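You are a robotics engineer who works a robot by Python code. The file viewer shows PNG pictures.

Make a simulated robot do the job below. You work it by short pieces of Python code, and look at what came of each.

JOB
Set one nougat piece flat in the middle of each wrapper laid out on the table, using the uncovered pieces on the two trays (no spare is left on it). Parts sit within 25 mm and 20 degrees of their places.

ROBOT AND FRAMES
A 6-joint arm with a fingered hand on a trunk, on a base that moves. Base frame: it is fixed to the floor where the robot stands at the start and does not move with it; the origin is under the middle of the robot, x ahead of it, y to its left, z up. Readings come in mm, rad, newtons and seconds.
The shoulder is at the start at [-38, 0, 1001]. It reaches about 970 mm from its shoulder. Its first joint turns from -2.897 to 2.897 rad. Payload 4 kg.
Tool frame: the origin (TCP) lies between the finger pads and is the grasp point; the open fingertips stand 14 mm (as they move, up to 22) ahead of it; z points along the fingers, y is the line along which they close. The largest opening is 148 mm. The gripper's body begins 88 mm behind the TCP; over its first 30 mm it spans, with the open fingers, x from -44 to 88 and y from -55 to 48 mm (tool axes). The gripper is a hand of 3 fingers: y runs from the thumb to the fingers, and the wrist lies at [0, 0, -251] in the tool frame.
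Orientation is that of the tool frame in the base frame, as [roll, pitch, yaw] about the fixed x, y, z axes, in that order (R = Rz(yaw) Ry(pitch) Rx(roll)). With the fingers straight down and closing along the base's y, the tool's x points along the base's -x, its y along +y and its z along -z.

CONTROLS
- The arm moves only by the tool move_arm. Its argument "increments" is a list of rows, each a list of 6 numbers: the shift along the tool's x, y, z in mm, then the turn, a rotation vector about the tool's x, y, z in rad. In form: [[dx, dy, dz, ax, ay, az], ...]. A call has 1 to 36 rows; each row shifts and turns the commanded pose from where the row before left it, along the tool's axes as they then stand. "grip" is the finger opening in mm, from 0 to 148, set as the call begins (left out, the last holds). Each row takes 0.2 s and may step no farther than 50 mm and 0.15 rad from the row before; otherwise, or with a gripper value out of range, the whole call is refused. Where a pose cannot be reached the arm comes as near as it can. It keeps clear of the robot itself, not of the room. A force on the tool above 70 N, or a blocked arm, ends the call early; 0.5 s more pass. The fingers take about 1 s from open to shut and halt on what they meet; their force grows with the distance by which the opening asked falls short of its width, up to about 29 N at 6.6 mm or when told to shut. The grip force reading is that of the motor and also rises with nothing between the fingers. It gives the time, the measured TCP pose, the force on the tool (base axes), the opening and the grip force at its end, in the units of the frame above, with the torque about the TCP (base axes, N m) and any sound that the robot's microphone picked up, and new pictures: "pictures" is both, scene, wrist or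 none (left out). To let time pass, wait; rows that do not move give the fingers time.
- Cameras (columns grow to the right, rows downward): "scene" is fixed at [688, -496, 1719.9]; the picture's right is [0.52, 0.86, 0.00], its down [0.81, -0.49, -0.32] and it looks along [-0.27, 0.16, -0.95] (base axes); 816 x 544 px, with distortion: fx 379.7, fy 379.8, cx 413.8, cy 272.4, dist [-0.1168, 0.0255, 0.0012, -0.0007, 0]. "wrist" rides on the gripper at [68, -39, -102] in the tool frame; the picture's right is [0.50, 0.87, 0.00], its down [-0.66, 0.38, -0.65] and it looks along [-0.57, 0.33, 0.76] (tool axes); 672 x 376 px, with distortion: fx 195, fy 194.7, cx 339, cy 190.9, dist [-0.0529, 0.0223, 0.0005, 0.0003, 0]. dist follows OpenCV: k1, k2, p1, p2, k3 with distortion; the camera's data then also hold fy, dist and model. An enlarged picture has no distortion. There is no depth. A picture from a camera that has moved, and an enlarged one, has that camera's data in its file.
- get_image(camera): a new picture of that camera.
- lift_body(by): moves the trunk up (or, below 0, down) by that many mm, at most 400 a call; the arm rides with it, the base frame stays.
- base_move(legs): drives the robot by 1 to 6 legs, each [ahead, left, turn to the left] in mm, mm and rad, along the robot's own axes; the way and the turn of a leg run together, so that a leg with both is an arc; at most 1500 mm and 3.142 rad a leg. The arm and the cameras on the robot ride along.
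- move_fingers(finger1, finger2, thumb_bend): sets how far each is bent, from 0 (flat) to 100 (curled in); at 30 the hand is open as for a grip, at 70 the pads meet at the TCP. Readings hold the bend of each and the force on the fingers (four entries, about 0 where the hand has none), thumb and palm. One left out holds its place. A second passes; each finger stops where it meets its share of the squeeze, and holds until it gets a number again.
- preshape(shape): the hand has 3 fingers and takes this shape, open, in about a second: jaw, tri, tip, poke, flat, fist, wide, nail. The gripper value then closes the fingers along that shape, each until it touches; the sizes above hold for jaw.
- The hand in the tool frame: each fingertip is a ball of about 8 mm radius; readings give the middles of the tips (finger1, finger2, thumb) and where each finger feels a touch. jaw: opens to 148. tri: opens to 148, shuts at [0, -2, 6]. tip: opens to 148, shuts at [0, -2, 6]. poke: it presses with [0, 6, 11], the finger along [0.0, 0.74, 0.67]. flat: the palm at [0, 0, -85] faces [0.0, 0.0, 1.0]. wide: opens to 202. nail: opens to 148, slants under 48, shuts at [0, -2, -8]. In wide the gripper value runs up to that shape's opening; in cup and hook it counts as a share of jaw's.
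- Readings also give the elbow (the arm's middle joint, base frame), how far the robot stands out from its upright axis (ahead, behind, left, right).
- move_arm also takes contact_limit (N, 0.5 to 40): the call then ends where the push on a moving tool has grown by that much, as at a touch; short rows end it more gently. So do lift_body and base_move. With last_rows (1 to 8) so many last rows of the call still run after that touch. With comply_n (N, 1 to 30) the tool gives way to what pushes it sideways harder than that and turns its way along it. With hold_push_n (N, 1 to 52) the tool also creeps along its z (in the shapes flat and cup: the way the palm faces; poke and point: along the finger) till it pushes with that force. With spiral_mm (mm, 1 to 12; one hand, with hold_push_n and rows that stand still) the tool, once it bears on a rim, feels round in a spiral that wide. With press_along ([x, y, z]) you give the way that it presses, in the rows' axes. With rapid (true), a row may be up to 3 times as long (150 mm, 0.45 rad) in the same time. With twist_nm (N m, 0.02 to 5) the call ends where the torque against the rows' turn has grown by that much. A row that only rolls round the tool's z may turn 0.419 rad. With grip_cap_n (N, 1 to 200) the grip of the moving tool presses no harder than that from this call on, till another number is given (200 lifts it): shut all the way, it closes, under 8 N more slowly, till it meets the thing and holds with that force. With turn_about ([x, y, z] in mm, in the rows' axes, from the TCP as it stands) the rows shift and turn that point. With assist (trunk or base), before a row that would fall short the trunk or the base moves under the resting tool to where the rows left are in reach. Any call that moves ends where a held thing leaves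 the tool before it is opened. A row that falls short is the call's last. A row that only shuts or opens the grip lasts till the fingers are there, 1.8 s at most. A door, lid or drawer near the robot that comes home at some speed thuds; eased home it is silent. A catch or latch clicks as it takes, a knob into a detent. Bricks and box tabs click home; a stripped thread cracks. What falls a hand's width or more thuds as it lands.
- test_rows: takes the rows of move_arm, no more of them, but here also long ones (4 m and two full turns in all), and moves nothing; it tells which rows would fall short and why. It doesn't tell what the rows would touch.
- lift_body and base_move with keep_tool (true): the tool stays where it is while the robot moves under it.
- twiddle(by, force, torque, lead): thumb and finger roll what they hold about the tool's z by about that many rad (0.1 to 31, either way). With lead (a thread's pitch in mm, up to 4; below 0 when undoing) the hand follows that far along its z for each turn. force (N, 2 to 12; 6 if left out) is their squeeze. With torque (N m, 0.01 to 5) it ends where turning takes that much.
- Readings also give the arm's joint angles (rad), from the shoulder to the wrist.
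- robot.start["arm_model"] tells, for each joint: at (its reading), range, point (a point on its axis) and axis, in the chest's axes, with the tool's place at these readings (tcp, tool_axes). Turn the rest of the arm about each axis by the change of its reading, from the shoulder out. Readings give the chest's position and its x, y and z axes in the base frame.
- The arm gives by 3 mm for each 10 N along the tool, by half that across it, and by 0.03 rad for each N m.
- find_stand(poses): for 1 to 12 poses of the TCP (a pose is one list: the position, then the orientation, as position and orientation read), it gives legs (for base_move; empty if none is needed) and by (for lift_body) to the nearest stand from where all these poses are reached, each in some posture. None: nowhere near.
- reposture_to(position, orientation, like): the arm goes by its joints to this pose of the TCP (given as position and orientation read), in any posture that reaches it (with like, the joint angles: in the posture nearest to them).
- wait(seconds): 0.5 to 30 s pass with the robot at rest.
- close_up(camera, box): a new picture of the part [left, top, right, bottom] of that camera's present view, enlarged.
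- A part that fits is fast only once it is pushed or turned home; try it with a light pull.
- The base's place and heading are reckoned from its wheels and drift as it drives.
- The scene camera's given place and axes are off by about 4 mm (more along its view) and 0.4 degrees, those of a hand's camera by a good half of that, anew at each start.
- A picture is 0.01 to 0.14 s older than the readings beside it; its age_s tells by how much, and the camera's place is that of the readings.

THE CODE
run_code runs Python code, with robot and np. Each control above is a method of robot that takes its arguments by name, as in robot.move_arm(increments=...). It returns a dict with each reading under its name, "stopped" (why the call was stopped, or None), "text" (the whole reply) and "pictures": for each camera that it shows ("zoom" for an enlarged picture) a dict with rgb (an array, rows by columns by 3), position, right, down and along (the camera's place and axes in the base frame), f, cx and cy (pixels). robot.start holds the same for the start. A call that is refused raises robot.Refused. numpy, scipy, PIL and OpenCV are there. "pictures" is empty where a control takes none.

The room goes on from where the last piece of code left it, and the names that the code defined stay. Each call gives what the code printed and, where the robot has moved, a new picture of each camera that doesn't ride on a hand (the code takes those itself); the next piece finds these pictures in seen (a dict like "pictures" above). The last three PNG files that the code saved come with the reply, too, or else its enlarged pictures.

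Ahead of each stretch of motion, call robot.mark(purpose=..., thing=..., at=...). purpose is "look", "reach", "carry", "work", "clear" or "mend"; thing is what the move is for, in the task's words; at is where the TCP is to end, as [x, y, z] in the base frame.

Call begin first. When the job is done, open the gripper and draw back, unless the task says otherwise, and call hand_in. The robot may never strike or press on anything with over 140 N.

Request:
begin()

```text
The code runs in /workdir/runs/start0.
clock: 0.0
position: [347.0, 7.6, 1029.0]
orientation: [-3.141, 0.001, -3.14]
force: [0.0, 0.7, 0.3]
torque: [-0.01, 0.0, 0.02]
grip_width: 148.2
finger_force: 0.0
shape: jaw
bend: [30.0, 30.0, 30.0]
finger forces: [0.0, 0.1, 0.0, 0.0, 0.1, 0.0]
fingertips: [[70.4, 41.6, 5.9], [-71.1, 40.8, 6.4], [0.1, -82.2, 6.3]]
joint angles: [-0.024, -0.168, 0.0, 1.929, -0.005, 1.183, -1.545]
elbow: [11.1, -3.5, 1374.4]
trunk travel left (down, up): [-150.0, 167.0]
robot x, y, heading: [2.1, 0.5, -0.001]
stands out: [428.0, 316.0, 356.0, 260.0]
chest position: [-66.4, 0.2, 1006.9]
chest axes: [[0.9806, 0.0, -0.196], [0.0, 1.0, 0.0], [0.196, 0.0, 0.9806]]
at 0 s; pictures: scene
```

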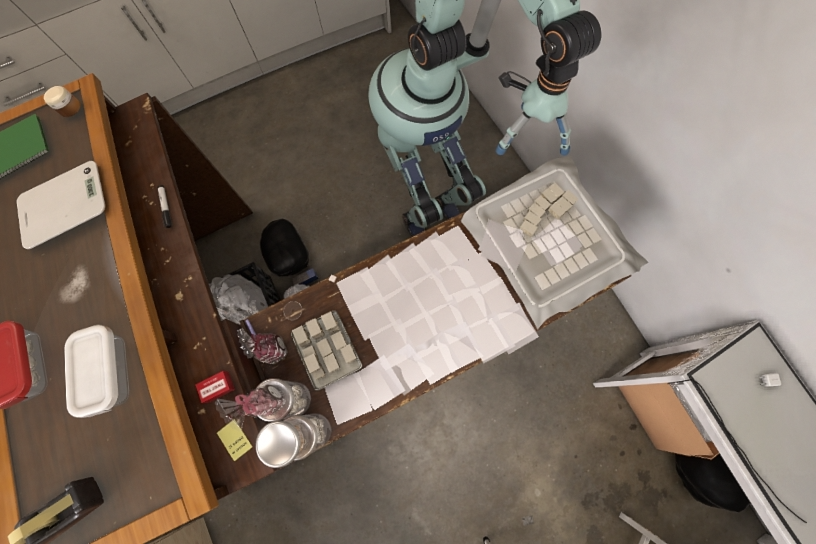

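```python
import json, cv2
from PIL import Image
s=robot.start
print({k:v for k,v in s.items() if k not in('pictures','text')})
p=s['pictures']['scene']
print({k:v for k,v in p.items() if k!='rgb'})
z1=robot.close_up(camera='scene',box=[320,210,550,430])
z2=robot.close_up(camera='scene',box=[460,150,650,330])
z3=robot.close_up(camera='scene',box=[270,290,390,410])
for z in (z1,z2,z3):
    print(z['text']); q=z['pictures']['zoom']; print(q['rgb'].shape,{k:v for k,v in q.items() if k!='rgb'})
```

```text
{'stopped': None, 'clock': 0.0, 'position': [347.0, 7.6, 1029.0], 'orientation': [-3.141, 0.001, -3.14], 'force': [0.0, 0.7, 0.3], 'torque': [-0.01, 0.0, 0.02], 'grip_width': 148.2, 'finger_force': 0.0, 'shape': 'jaw', 'bend': [30.0, 30.0, 30.0], 'finger forces': [0.0, 0.1, 0.0, 0.0, 0.1, 0.0], 'fingertips': [[70.4, 41.6, 5.9], [-71.1, 40.8, 6.4], [0.1, -82.2, 6.3]], 'joint angles': [-0.024, -0.168, 0.0, 1.929, -0.005, 1.183, -1.545], 'elbow': [11.1, -3.5, 1374.4], 'trunk travel left (down, up)': [-150.0, 167.0], 'robot x, y, heading': [2.1, 0.5, -0.001], 'stands out': [428.0, 316.0, 356.0, 260.0], 'chest position': [-66.4, 0.2, 1006.9], 'chest axes': [[0.9806, 0.0, -0.196], [0.0, 1.0, 0.0], [0.196, 0.0, 0.9806]], 'arm_model': {'at': [-0.02461, -0.16825, 0.0, 1.92824, -0.00524, 1.18421, -1.54479], 'range': [[-2.86234, 2.86234], [-1.46608, 2.05949], [0.0, 0.0], [0.03491, 2.56563], [-2.86234, 2.86234], [-2.00713, 2.00713], [-3.00197, 3.00197]], 'point': [[30.0, 0.0, -167.5], [30.0, 0.0, 0.0], [11.2, -0.5, 110.7], [4.8, -0.6, 375.5], [120.5, 2.2, 392.0], [351.3, 7.9, 347.8], [365.0, 7.9, 279.2]], 'axis': [[0.0, 0.0, -1.0], [-0.0245, 0.9997, 0.0], [0.0, 0.0, 0.0], [-0.0245, 0.9997, 0.0], [0.9819, 0.0241, -0.1881], [-0.0255, 0.9997, -0.0052], [0.1962, -0.0001, -0.9806]], 'slides':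 [False, False, False, False, False, False, False], 'tcp': [400.4, 7.9, 102.0], 'tool_axes': [[-0.9806, 0.0001, -0.1962], [0.0001, 1.0, 0.0], [0.1962, -0.0001, -0.9806]]}}
{'position': array([ 688. , -496. , 1719.9]), 'right': array([0.5163, 0.8564, 0.    ]), 'down': array([ 0.8117, -0.4893, -0.3189]), 'along': array([-0.2732,  0.1647, -0.9478]), 'f': 379.7, 'cx': 413.8, 'cy': 272.4, 'fy': 379.8, 'dist': array([-0.1168,  0.0255,  0.0012, -0.0007,  0.    ]), 'model': 'radial', 'age_s': 0.05}
2.39 times; it has an f, cx and cy of its own
(542, 816, 3) {'position': array([ 688. , -496. , 1719.9]), 'right': array([0.5163, 0.8564, 0.    ]), 'down': array([ 0.8117, -0.4893, -0.3189]), 'along': array([-0.2732,  0.1647, -0.9478]), 'f': 907.6, 'cx': 354.2, 'cy': 152.0, 'age_s': 0.05}
2.84 times; it has an f, cx and cy of its own
(542, 816, 3) {'position': array([ 688. , -496. , 1719.9]), 'right': array([0.5163, 0.8564, 0.    ]), 'down': array([ 0.8117, -0.4893, -0.3189]), 'along': array([-0.2732,  0.1647, -0.9478]), 'f': 1079.7, 'cx': -15.0, 'cy': 370.4, 'age_s': 0.05}
4.36 times; it has an f, cx and cy of its own
(542, 816, 3) {'position': array([ 688. , -496. , 1719.9]), 'right': array([0.5163, 0.8564, 0.    ]), 'down': array([ 0.8117, -0.4893, -0.3189]), 'along': array([-0.2732,  0.1647, -0.9478]), 'f': 1656.5, 'cx': 783.1, 'cy': -76.8, 'age_s': 0.05}
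at 0 s; pictures: 002_zoom.png, 003_zoom.png, 004_zoom.png
```

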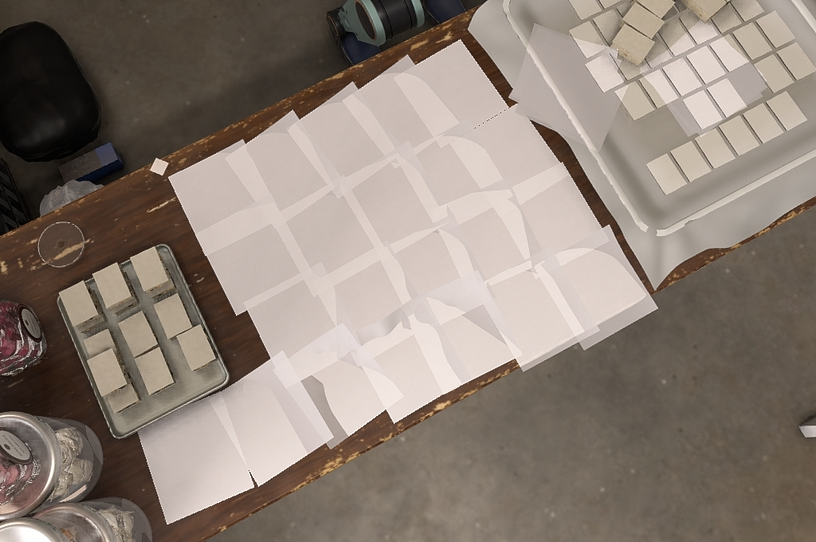

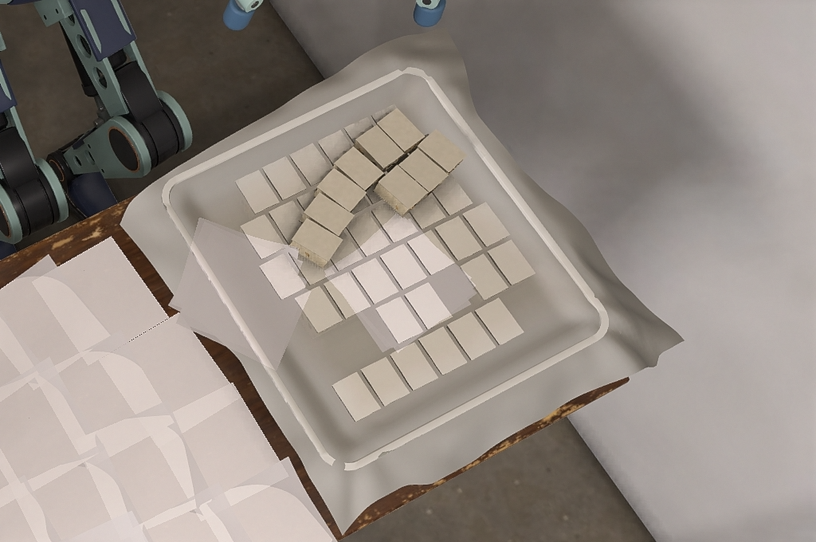

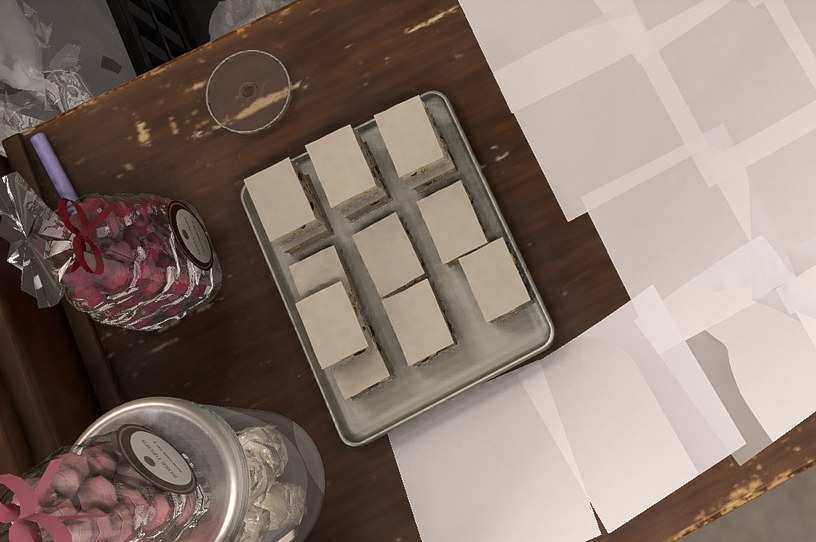

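```python
w=robot.get_image(camera='wrist')
q=w['pictures']['wrist']; print({k:v for k,v in q.items() if k!='rgb'})
Image.fromarray(q['rgb']).resize((1344,752),Image.LANCZOS).save('w0.png')
za=robot.close_up(camera='scene',box=[500,170,600,250])
zb=robot.close_up(camera='scene',box=[285,305,375,395])
for n,z in (('za',za),('zb',zb)):
    q=z['pictures']['zoom']; print(z['text'])
    Image.fromarray(q['rgb']).resize((1632,1084),Image.LANCZOS).save(n+'.png')
```

```text
{'position': array([ 276.9,  -32. , 1130.1]), 'right': array([-0.5012,  0.8654,  0.0009]), 'down': array([0.6551, 0.3787, 0.6537]), 'along': array([ 0.5653,  0.3282, -0.7567]), 'f': 195.0, 'cx': 339.0, 'cy': 190.9, 'fy': 194.7, 'dist': array([-0.0529,  0.0223,  0.0005,  0.0003,  0.    ]), 'model': 'radial', 'age_s': 0.039}
6.45 times; it has an f, cx and cy of its own
5.84 times; it has an f, cx and cy of its own
at 0 s; pictures: w0.png, za.png, zb.png
```

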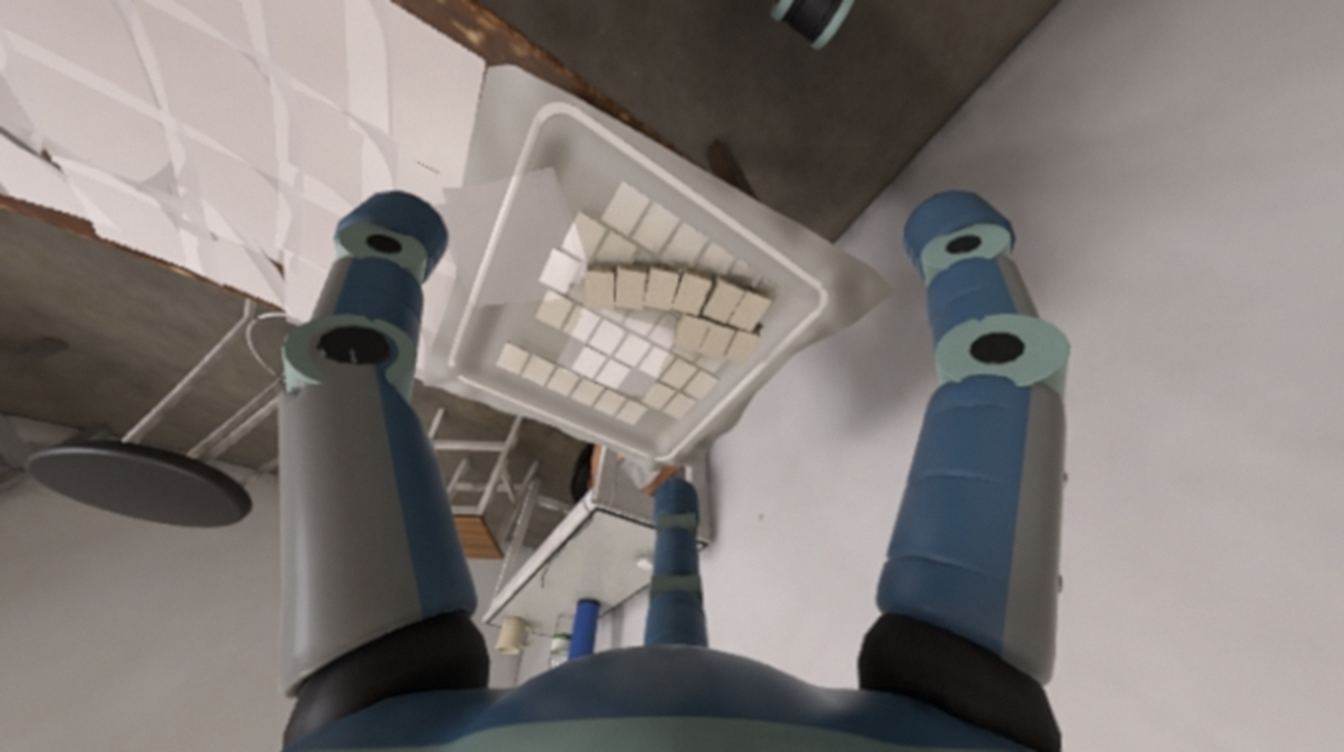

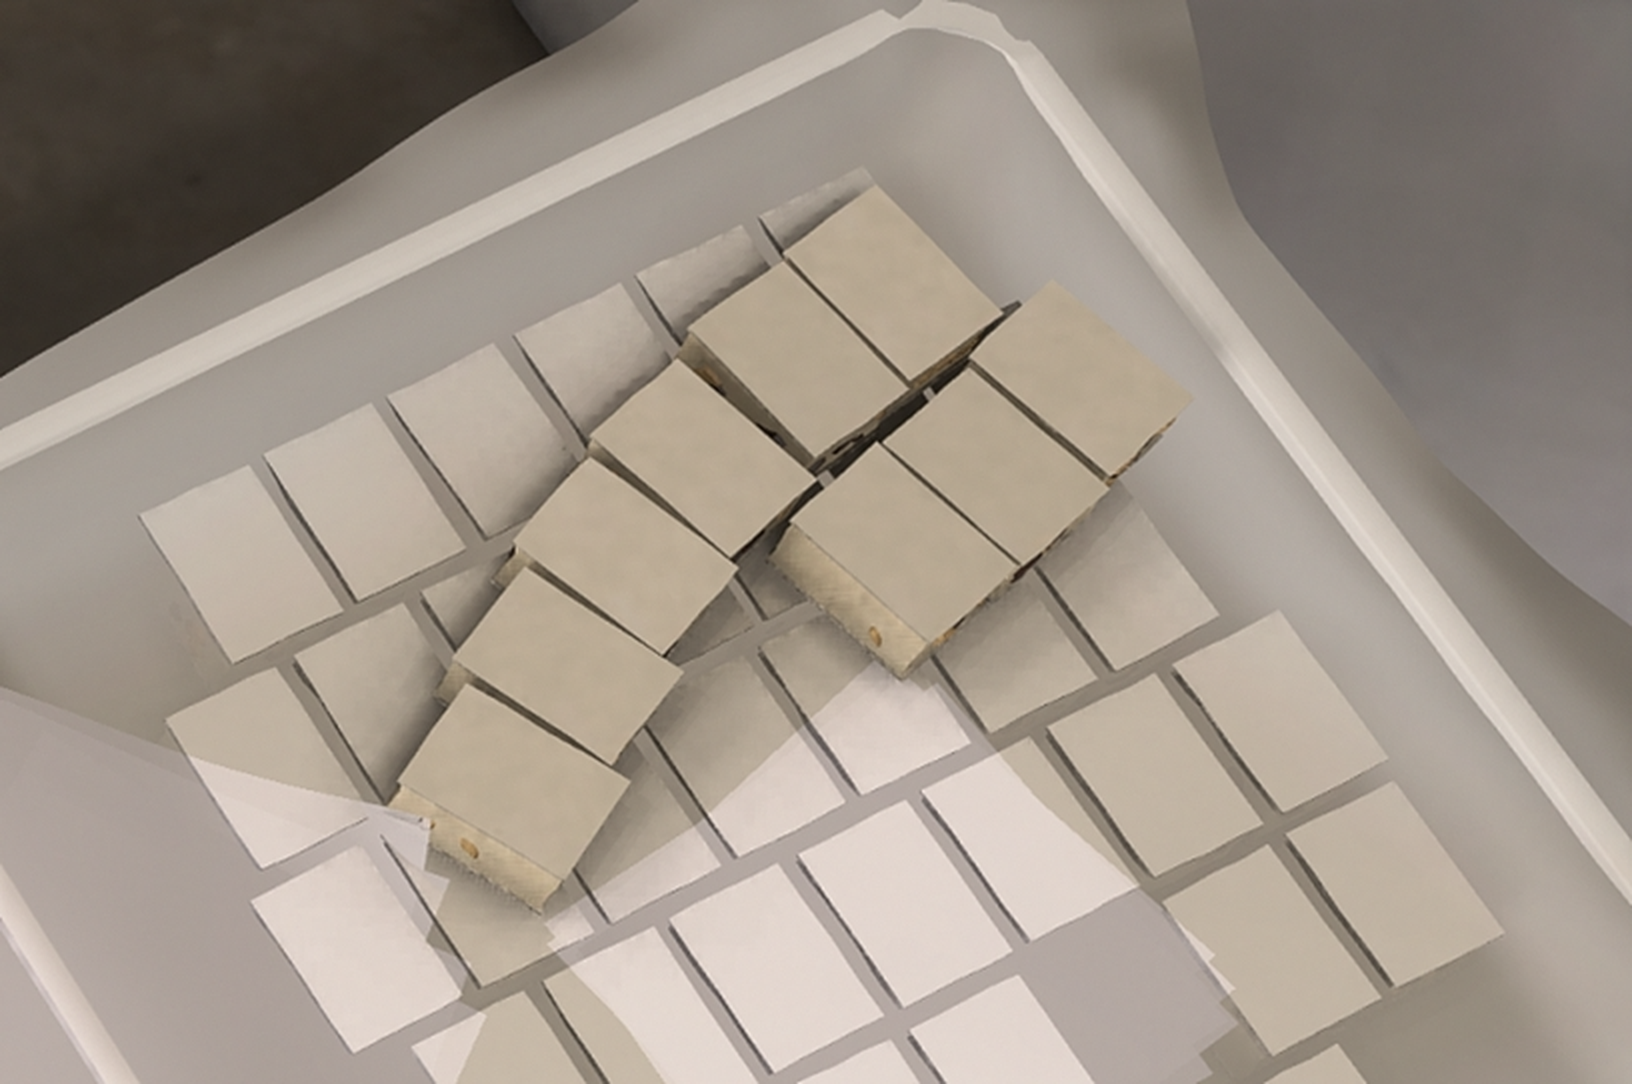

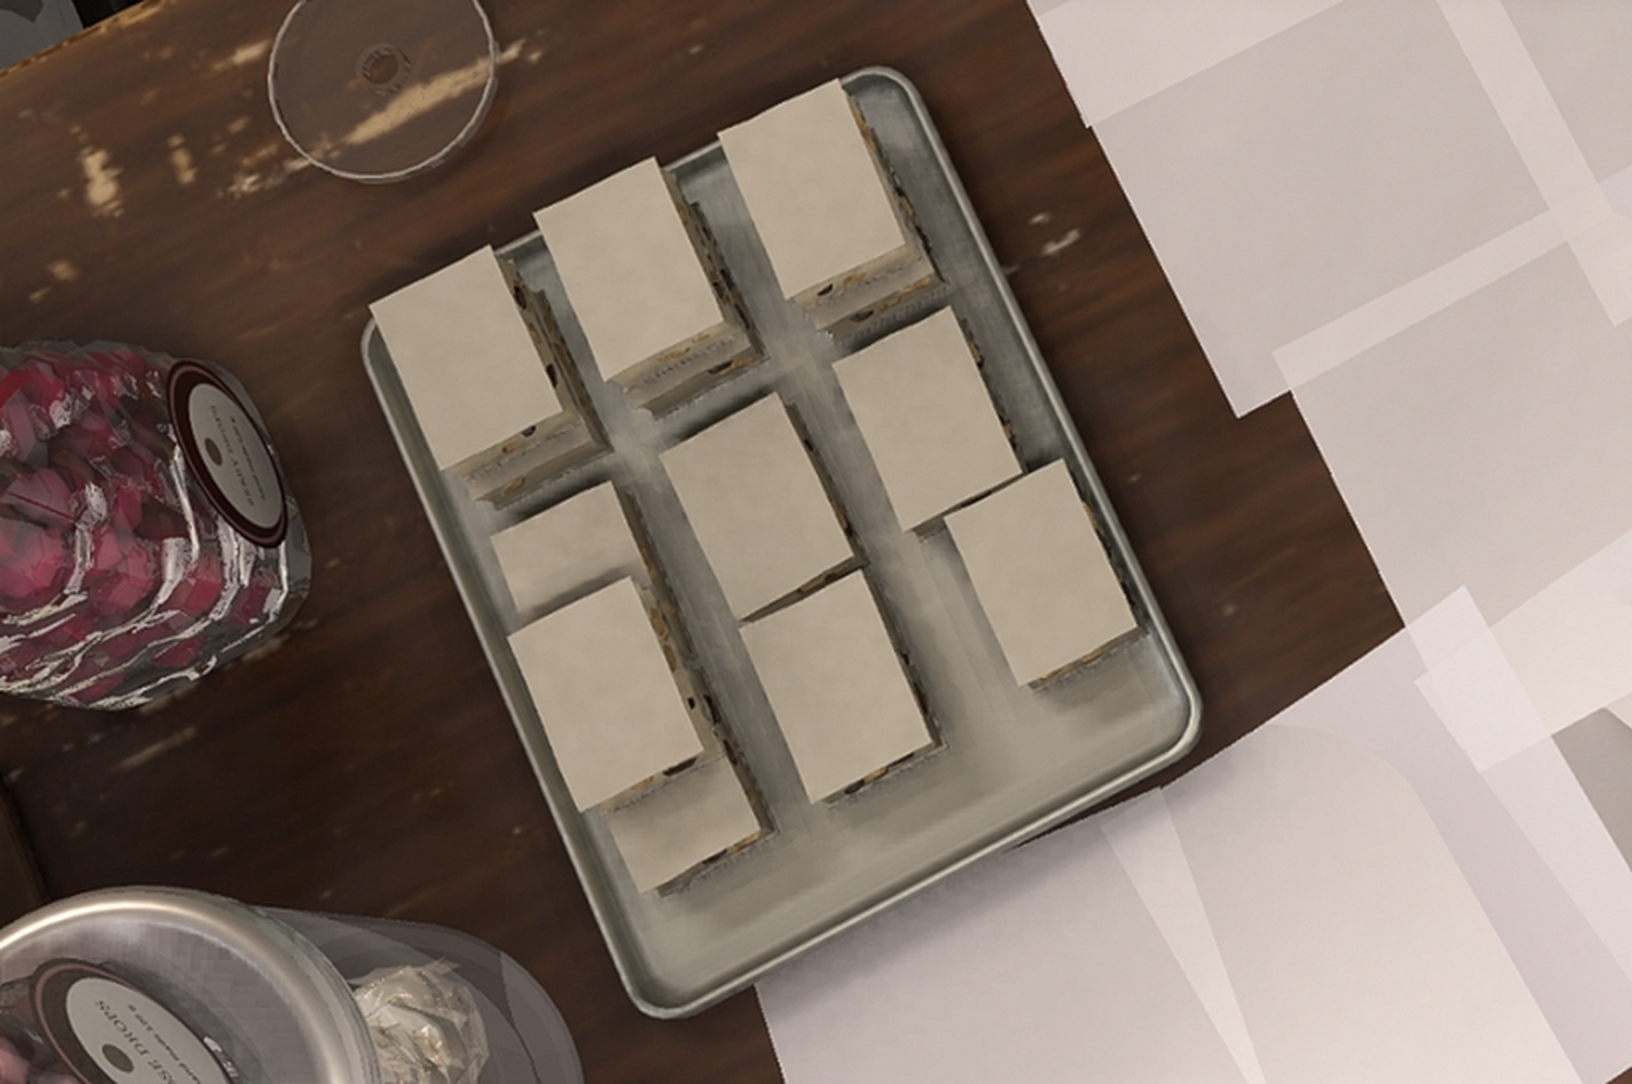

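```python
def zoom(cam,box):
    return robot.close_up(camera=cam,box=box)['pictures']['zoom']
def ray(q,u,v):
    if 'dist' in q and q.get('dist') is not None:
        K=np.array([[q['f'],0,q['cx']],[0,q.get('fy',q['f']),q['cy']],[0,0,1]])
        x,y=cv2.undistortPointsIter(np.array([[[u,v]]],float),K,np.array(q['dist']),None,None,(3,100,1e-9))[0,0]
    else:
        x=(u-q['cx'])/q['f']; y=(v-q['cy'])/q['f']
    d=np.array(q['right'])*x+np.array(q['down'])*y+np.array(q['along'])
    return np.array(q['position'],float),d/np.linalg.norm(d)
def onz(q,u,v,z):
    o,d=ray(q,u,v); return o+d*(z-o[2])/d[2]
def proj(q,P):
    P=np.asarray(P,float); D=P-np.array(q['position'])
    x=D@np.array(q['right']); y=D@np.array(q['down']); z=D@np.array(q['along'])
    x=x/z;y=y/z
    if q.get('dist') is not None:
        k1,k2,p1,p2,k3=q['dist']; r2=x*x+y*y; g=1+k1*r2+k2*r2*r2+k3*r2**3
        x,y=x*g+2*p1*x*y+p2*(r2+2*x*x), y*g+p1*(r2+2*y*y)+2*p2*x*y
    return np.stack([x*q['f']+q['cx'],y*q.get('fy',q['f'])+q['cy']],-1)
def tri(obs):
    A=np.zeros((3,3));b=np.zeros(3)
    rs=[ray(*o) for o in obs]
    for o,d in rs:
        M=np.eye(3)-np.outer(d,d);A+=M;b+=M@o
    P=np.linalg.solve(A,b)
    return P,[np.linalg.norm(np.cross(P-o,d)) for o,d in rs]
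def save(q,n,s=2):
    im=q['rgb'] if isinstance(q,dict) else q
    Image.fromarray(im).resize((int(im.shape[1]*s),int(im.shape[0]*s)),Image.LANCZOS).save(n+'.png')
ZA=za['pictures']['zoom'];ZB=zb['pictures']['zoom']
WA=zoom('wrist',[280,115,400,195]); save(WA,'wa')
WB=zoom('wrist',[0,0,260,150]); save(WB,'wb')
print(WA['rgb'].shape,WB['rgb'].shape)
```

```text
(378, 672, 3) (378, 672, 3)
at 0 s; pictures: wa.png, wb.png
```

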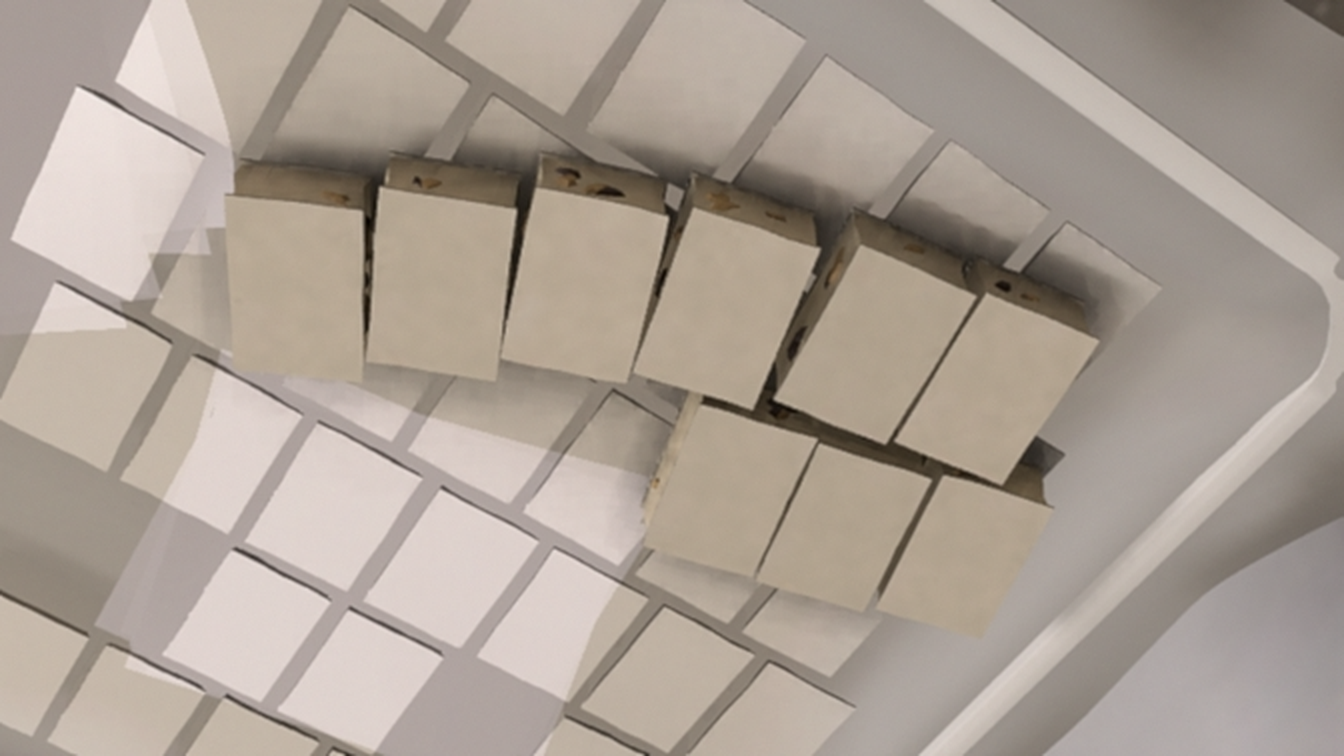

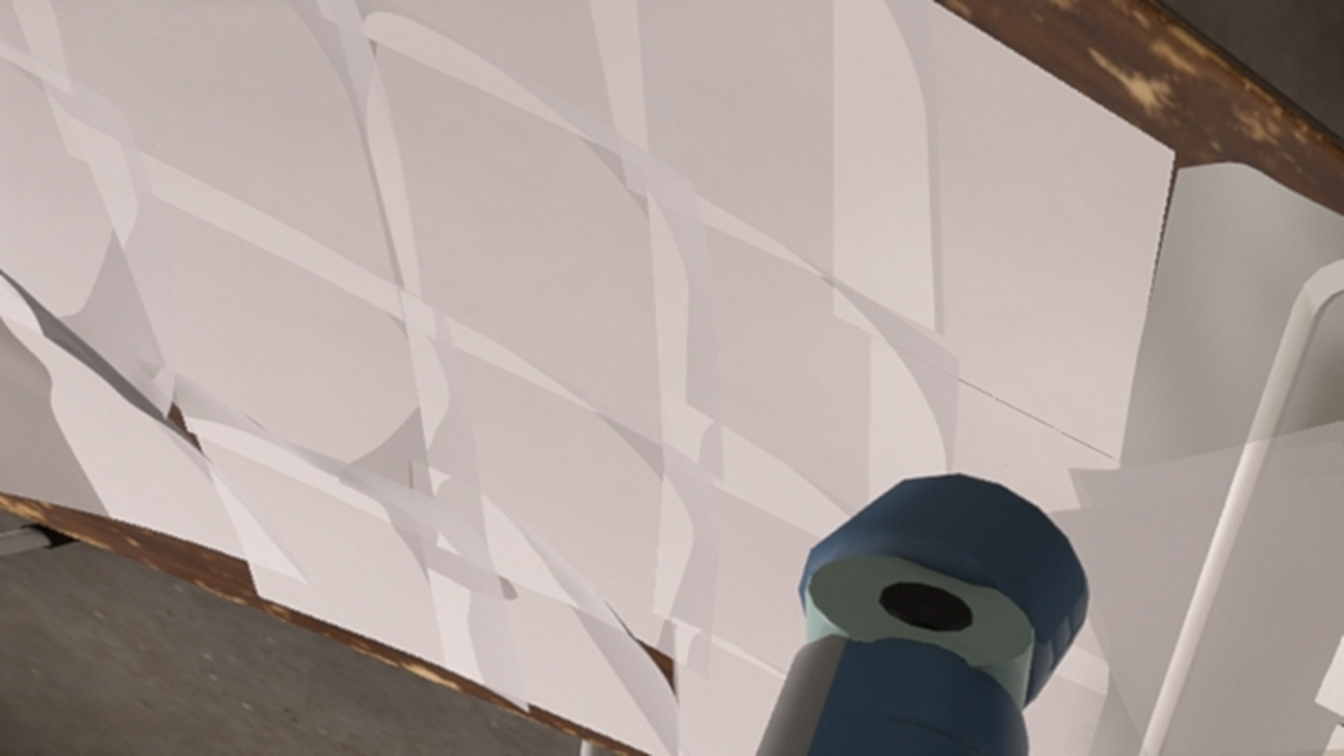

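```python
def h(p,s=2): return ((p[0]+.5)/s-.5,(p[1]+.5)/s-.5)
pairs=[((398,785),(226,194)),((463,684),(365,210)),((630,778),(362,382)),((559,884),(233,370)),
((783,257),(987,294)),((876,185),(1099,341)),((1004,311),(1003,484)),((909,385),(895,440)),
((971,360),(942,475)),((1053,281),(1053,507)),((1193,398),(985,637)),((1108,479),(877,604)),
((251,902),(79,87)),((354,1052),(12,240)),((798,856),(317,422)),((908,800),(423,475)),((1048,730),(664,606)),((1162,672),(755,654)),((1171,666),(766,661)),((1282,612),(856,706))]
Ps=[]
for a,b in pairs:
    P,e=tri([(ZA,*h(a)),(WA,*h(b))]);Ps.append(P);print(P.round(1),np.round(e,1))
for k in (0,4,8):
    print([np.linalg.norm(Ps[k+i]-Ps[k+(i+1)%4]).round(1) for i in range(4)])
Z1=z1['pictures']['zoom']
print(tri([(Z1,461,39),(WB,*h((1175,152)))]))
print(tri([(Z1,509,107),(WB,*h((1115,459)))]))
```

```text
[457.2 -24.5 793. ] [4.5 4.5]
[4.459e+02 5.000e-01 7.940e+02] [4.4 4.4]
[481.6  16.2 794.7] [4.9 4.9]
[493.1  -9.1 793.1] [4.1 4.1]
[399.5 120.2 792.1] [5.3 5.3]
[396.2 147.5 792.7] [5.8 5.8]
[435.2 152.  792.1] [5.8 5.8]
[438.3 124.5 791.2] [5.4 5.4]
[440.5 139.2 791.3] [5.8 5.8]
[434.8 166.1 791.3] [5.9 5.9]
[472.7 175.1 790.5] [5.2 5.2]
[478.2 147.5 789.8] [5.4 5.4]
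[459.  -58.1 776.8] [4.2 4.2]
[497.8 -59.8 776.6] [4.3 4.3]
[507.7  23.7 790.5] [18.4 18.4]
[509.8  51.  788.7] [19. 19.]
[514.7 110.1 773.7] [5.3 5.3]
[516.7 138.6 773.6] [6.1 6.1]
[516.8 141.6 773.9] [5.5 5.5]
[519.  171.2 772.1] [5.7 5.7]
[np.float64(27.4), np.float64(39.0), np.float64(27.9), np.float64(39.0)]
[np.float64(27.4), np.float64(39.2), np.float64(27.7), np.float64(39.1)]
[np.float64(27.6), np.float64(39.0), np.float64(28.1), np.float64(38.6)]
(array([ 353.6379227 , -152.68942359,  759.1455828 ]), [np.float64(3.3436509674000363), np.float64(3.3436509674001034)])
(array([ 452.66096569, -153.20534809,  757.99914329]), [np.float64(4.020861780890584), np.float64(4.020861780890573)])
at 0 s; pictures: none, as the robot has not moved
```

```python
def ortho(qs,z,x0,x1,y0,y1,res):
    # picture: columns = +y, rows = +x
    ys=np.arange(y0,y1,res);xs=np.arange(x0,x1,res)
    Y,X=np.meshgrid(ys,xs);P=np.stack([X,Y,np.full_like(X,z,dtype=float)],-1)
    out=np.zeros(X.shape+(3,),np.float32);W=np.zeros(X.shape,np.float32)
    for q in qs:
        uv=proj(q,P).astype(np.float32);H,Wd=q['rgb'].shape[:2]
        im=cv2.remap(q['rgb'],uv[...,0],uv[...,1],cv2.INTER_CUBIC).astype(np.float32)
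        wgt=np.clip(np.minimum(np.minimum(uv[...,0]-2,Wd-3-uv[...,0]),np.minimum(uv[...,1]-2,H-3-uv[...,1])),0,60)
        wgt=wgt*(((P-q['position'])@q['along'])>0)
        out+=im*wgt[...,None];W+=wgt
    return (out/np.maximum(W,1e-6)[...,None]).clip(0,255).astype(np.uint8)
def grid(im,x0,x1,y0,y1,res,step=50):
    im=im.copy()
    for x in range(int(np.ceil(x0/step))*step,int(x1),step):
        r=int((x-x0)/res);cv2.line(im,(0,r),(12,r),(255,255,0),1);cv2.putText(im,str(x),(14,r+4),0,0.45,(0,255,255),1)
    for y in range(int(np.ceil(y0/step))*step,int(y1),step):
        c=int((y-y0)/res);cv2.line(im,(c,0),(c,12),(255,255,0),1);cv2.putText(im,str(y),(c-15,26),0,0.45,(0,255,255),1)
    return im
def tiles(boxes): return [zoom('scene',b) for b in boxes]
TB=[[u,v,u+136,v+90] for u in (270,360,440) for v in (200,270,340)]
T0=tiles(TB)
ext=(310,740,-740,-100,0.4)
o=ortho(T0,758,*ext)
Image.fromarray(grid(o,*ext)).save('o1.png')
g=o.astype(np.float32)
g=np.clip((g-np.array([175,165,163]))*4.2,0,255).astype(np.uint8)
Image.fromarray(grid(g,*ext)).save('o2.png')
print(o[500,800])
```

```text
[205 192 185]
at 0 s; pictures: o1.png, o2.png
```

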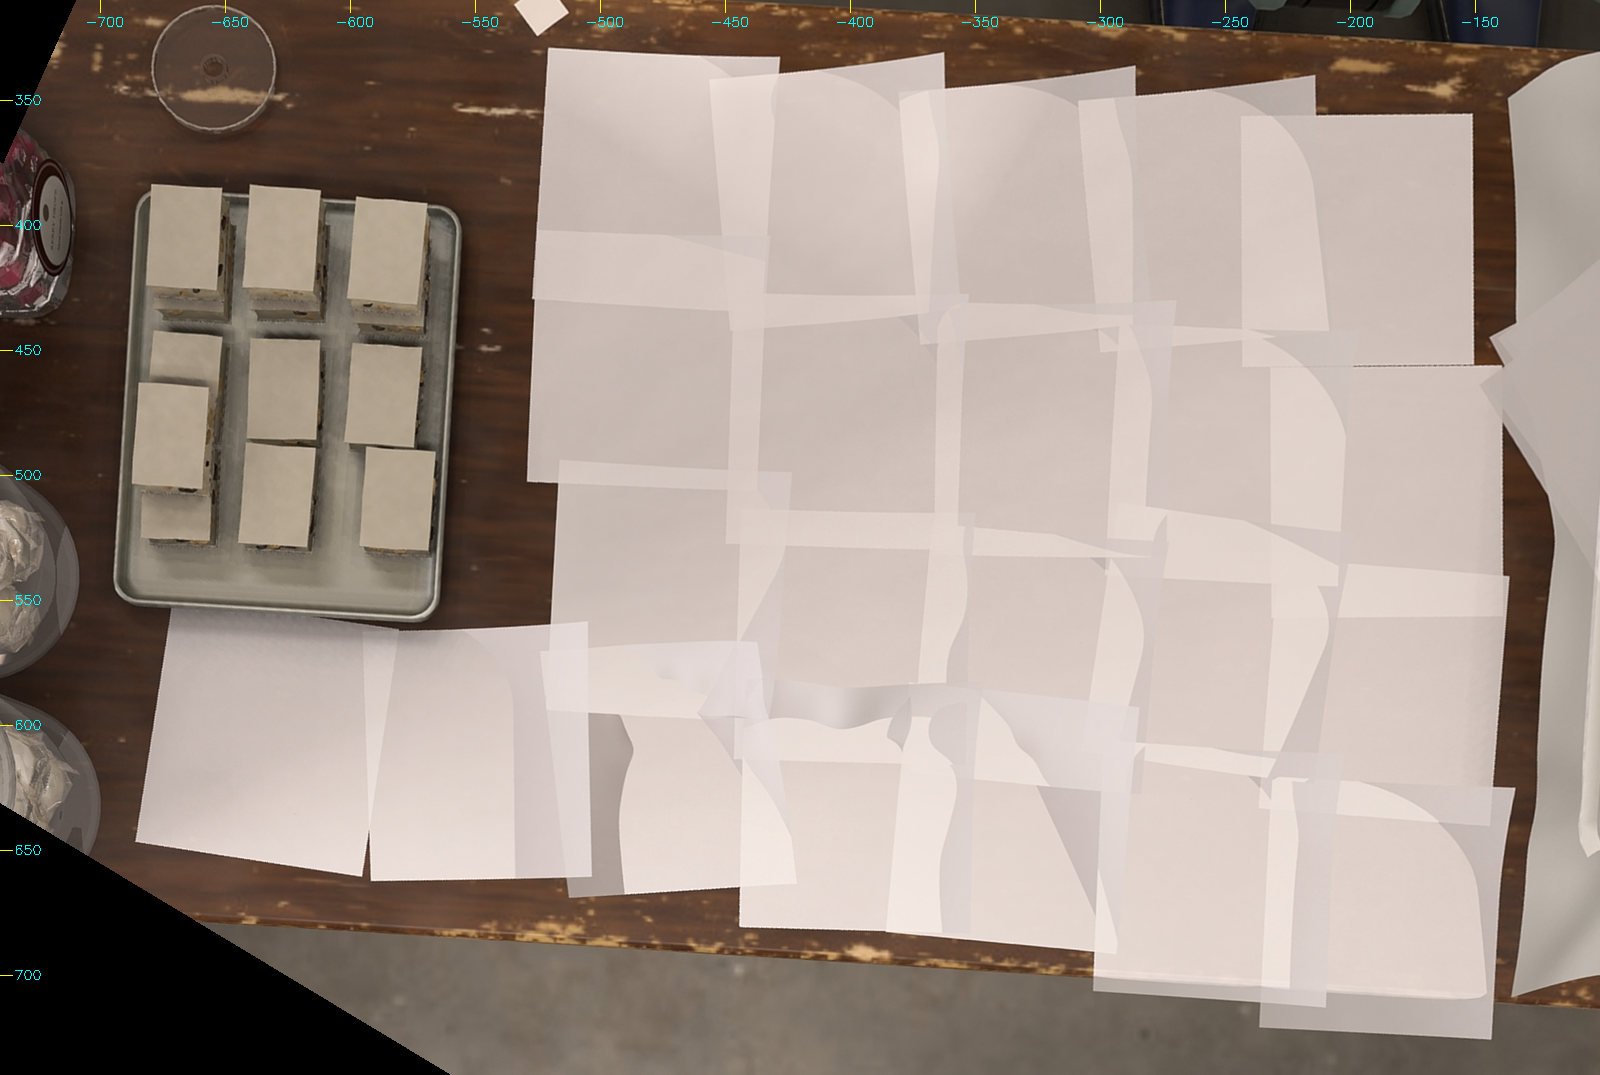

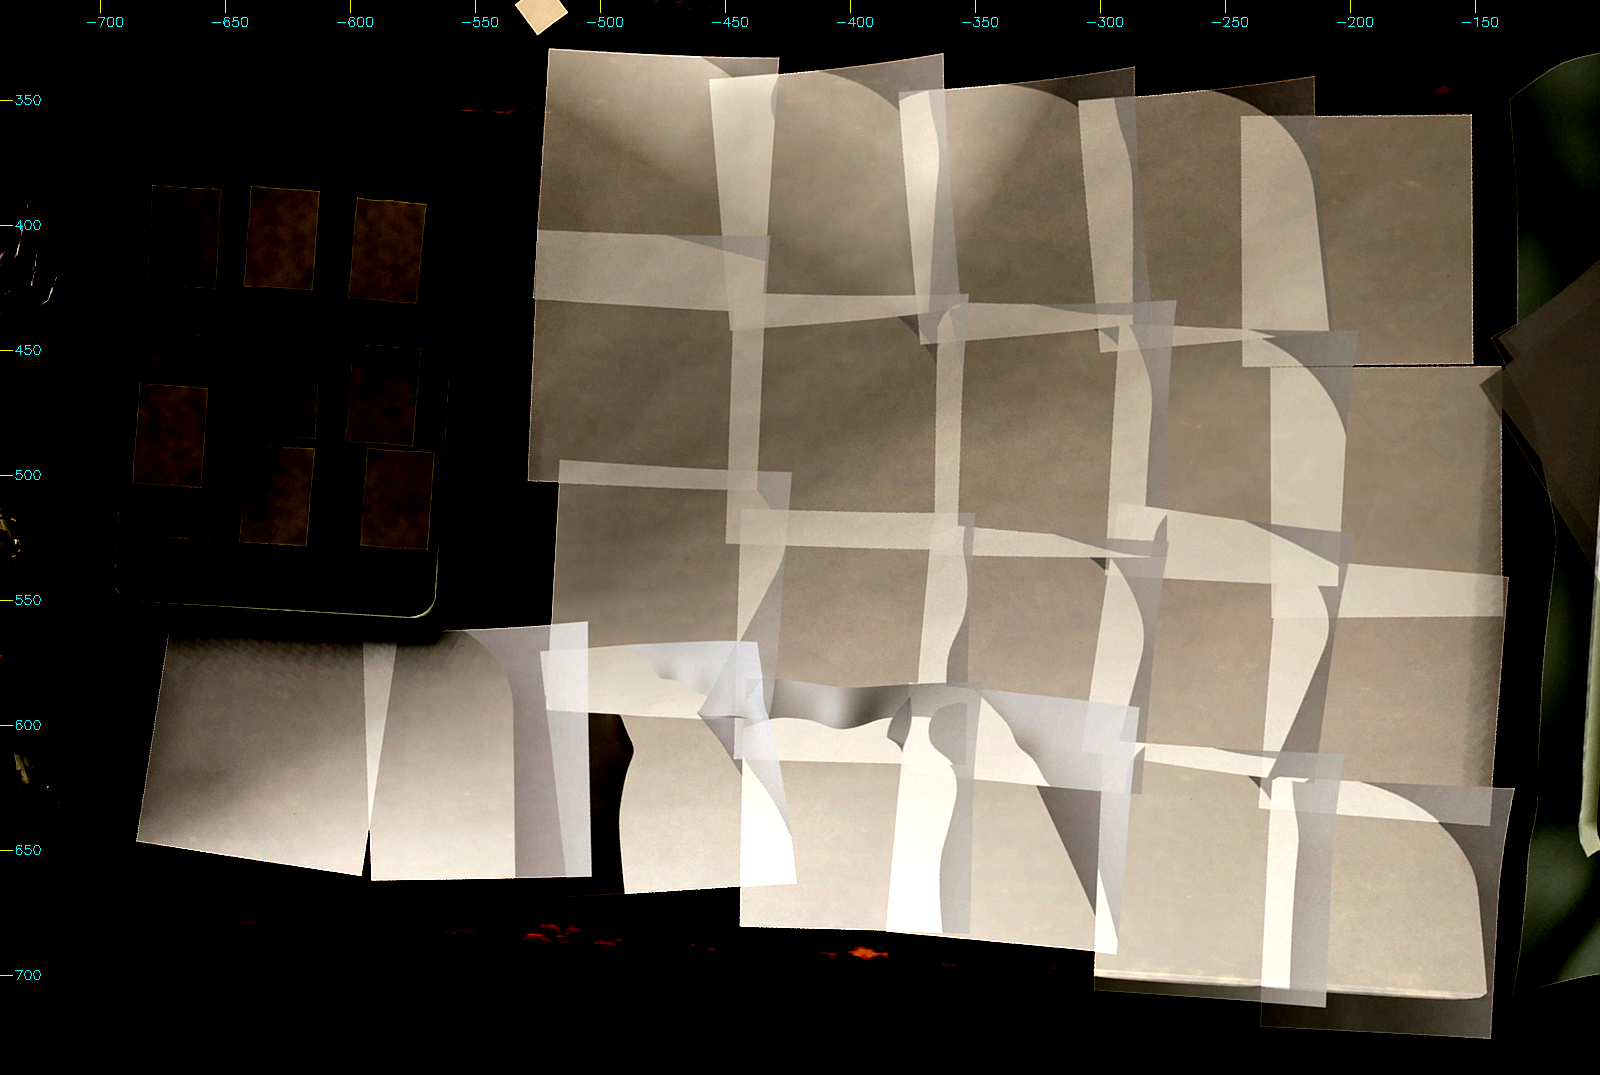

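```python
H0=zoom('scene',[470,60,610,165]); save(H0,'h0')
H1=zoom('wrist',[130,80,290,200]); save(H1,'h1')
H2=zoom('wrist',[270,225,410,345]); save(H2,'h2')
```

```text
at 0 s; pictures: h0.png, h1.png, h2.png
```

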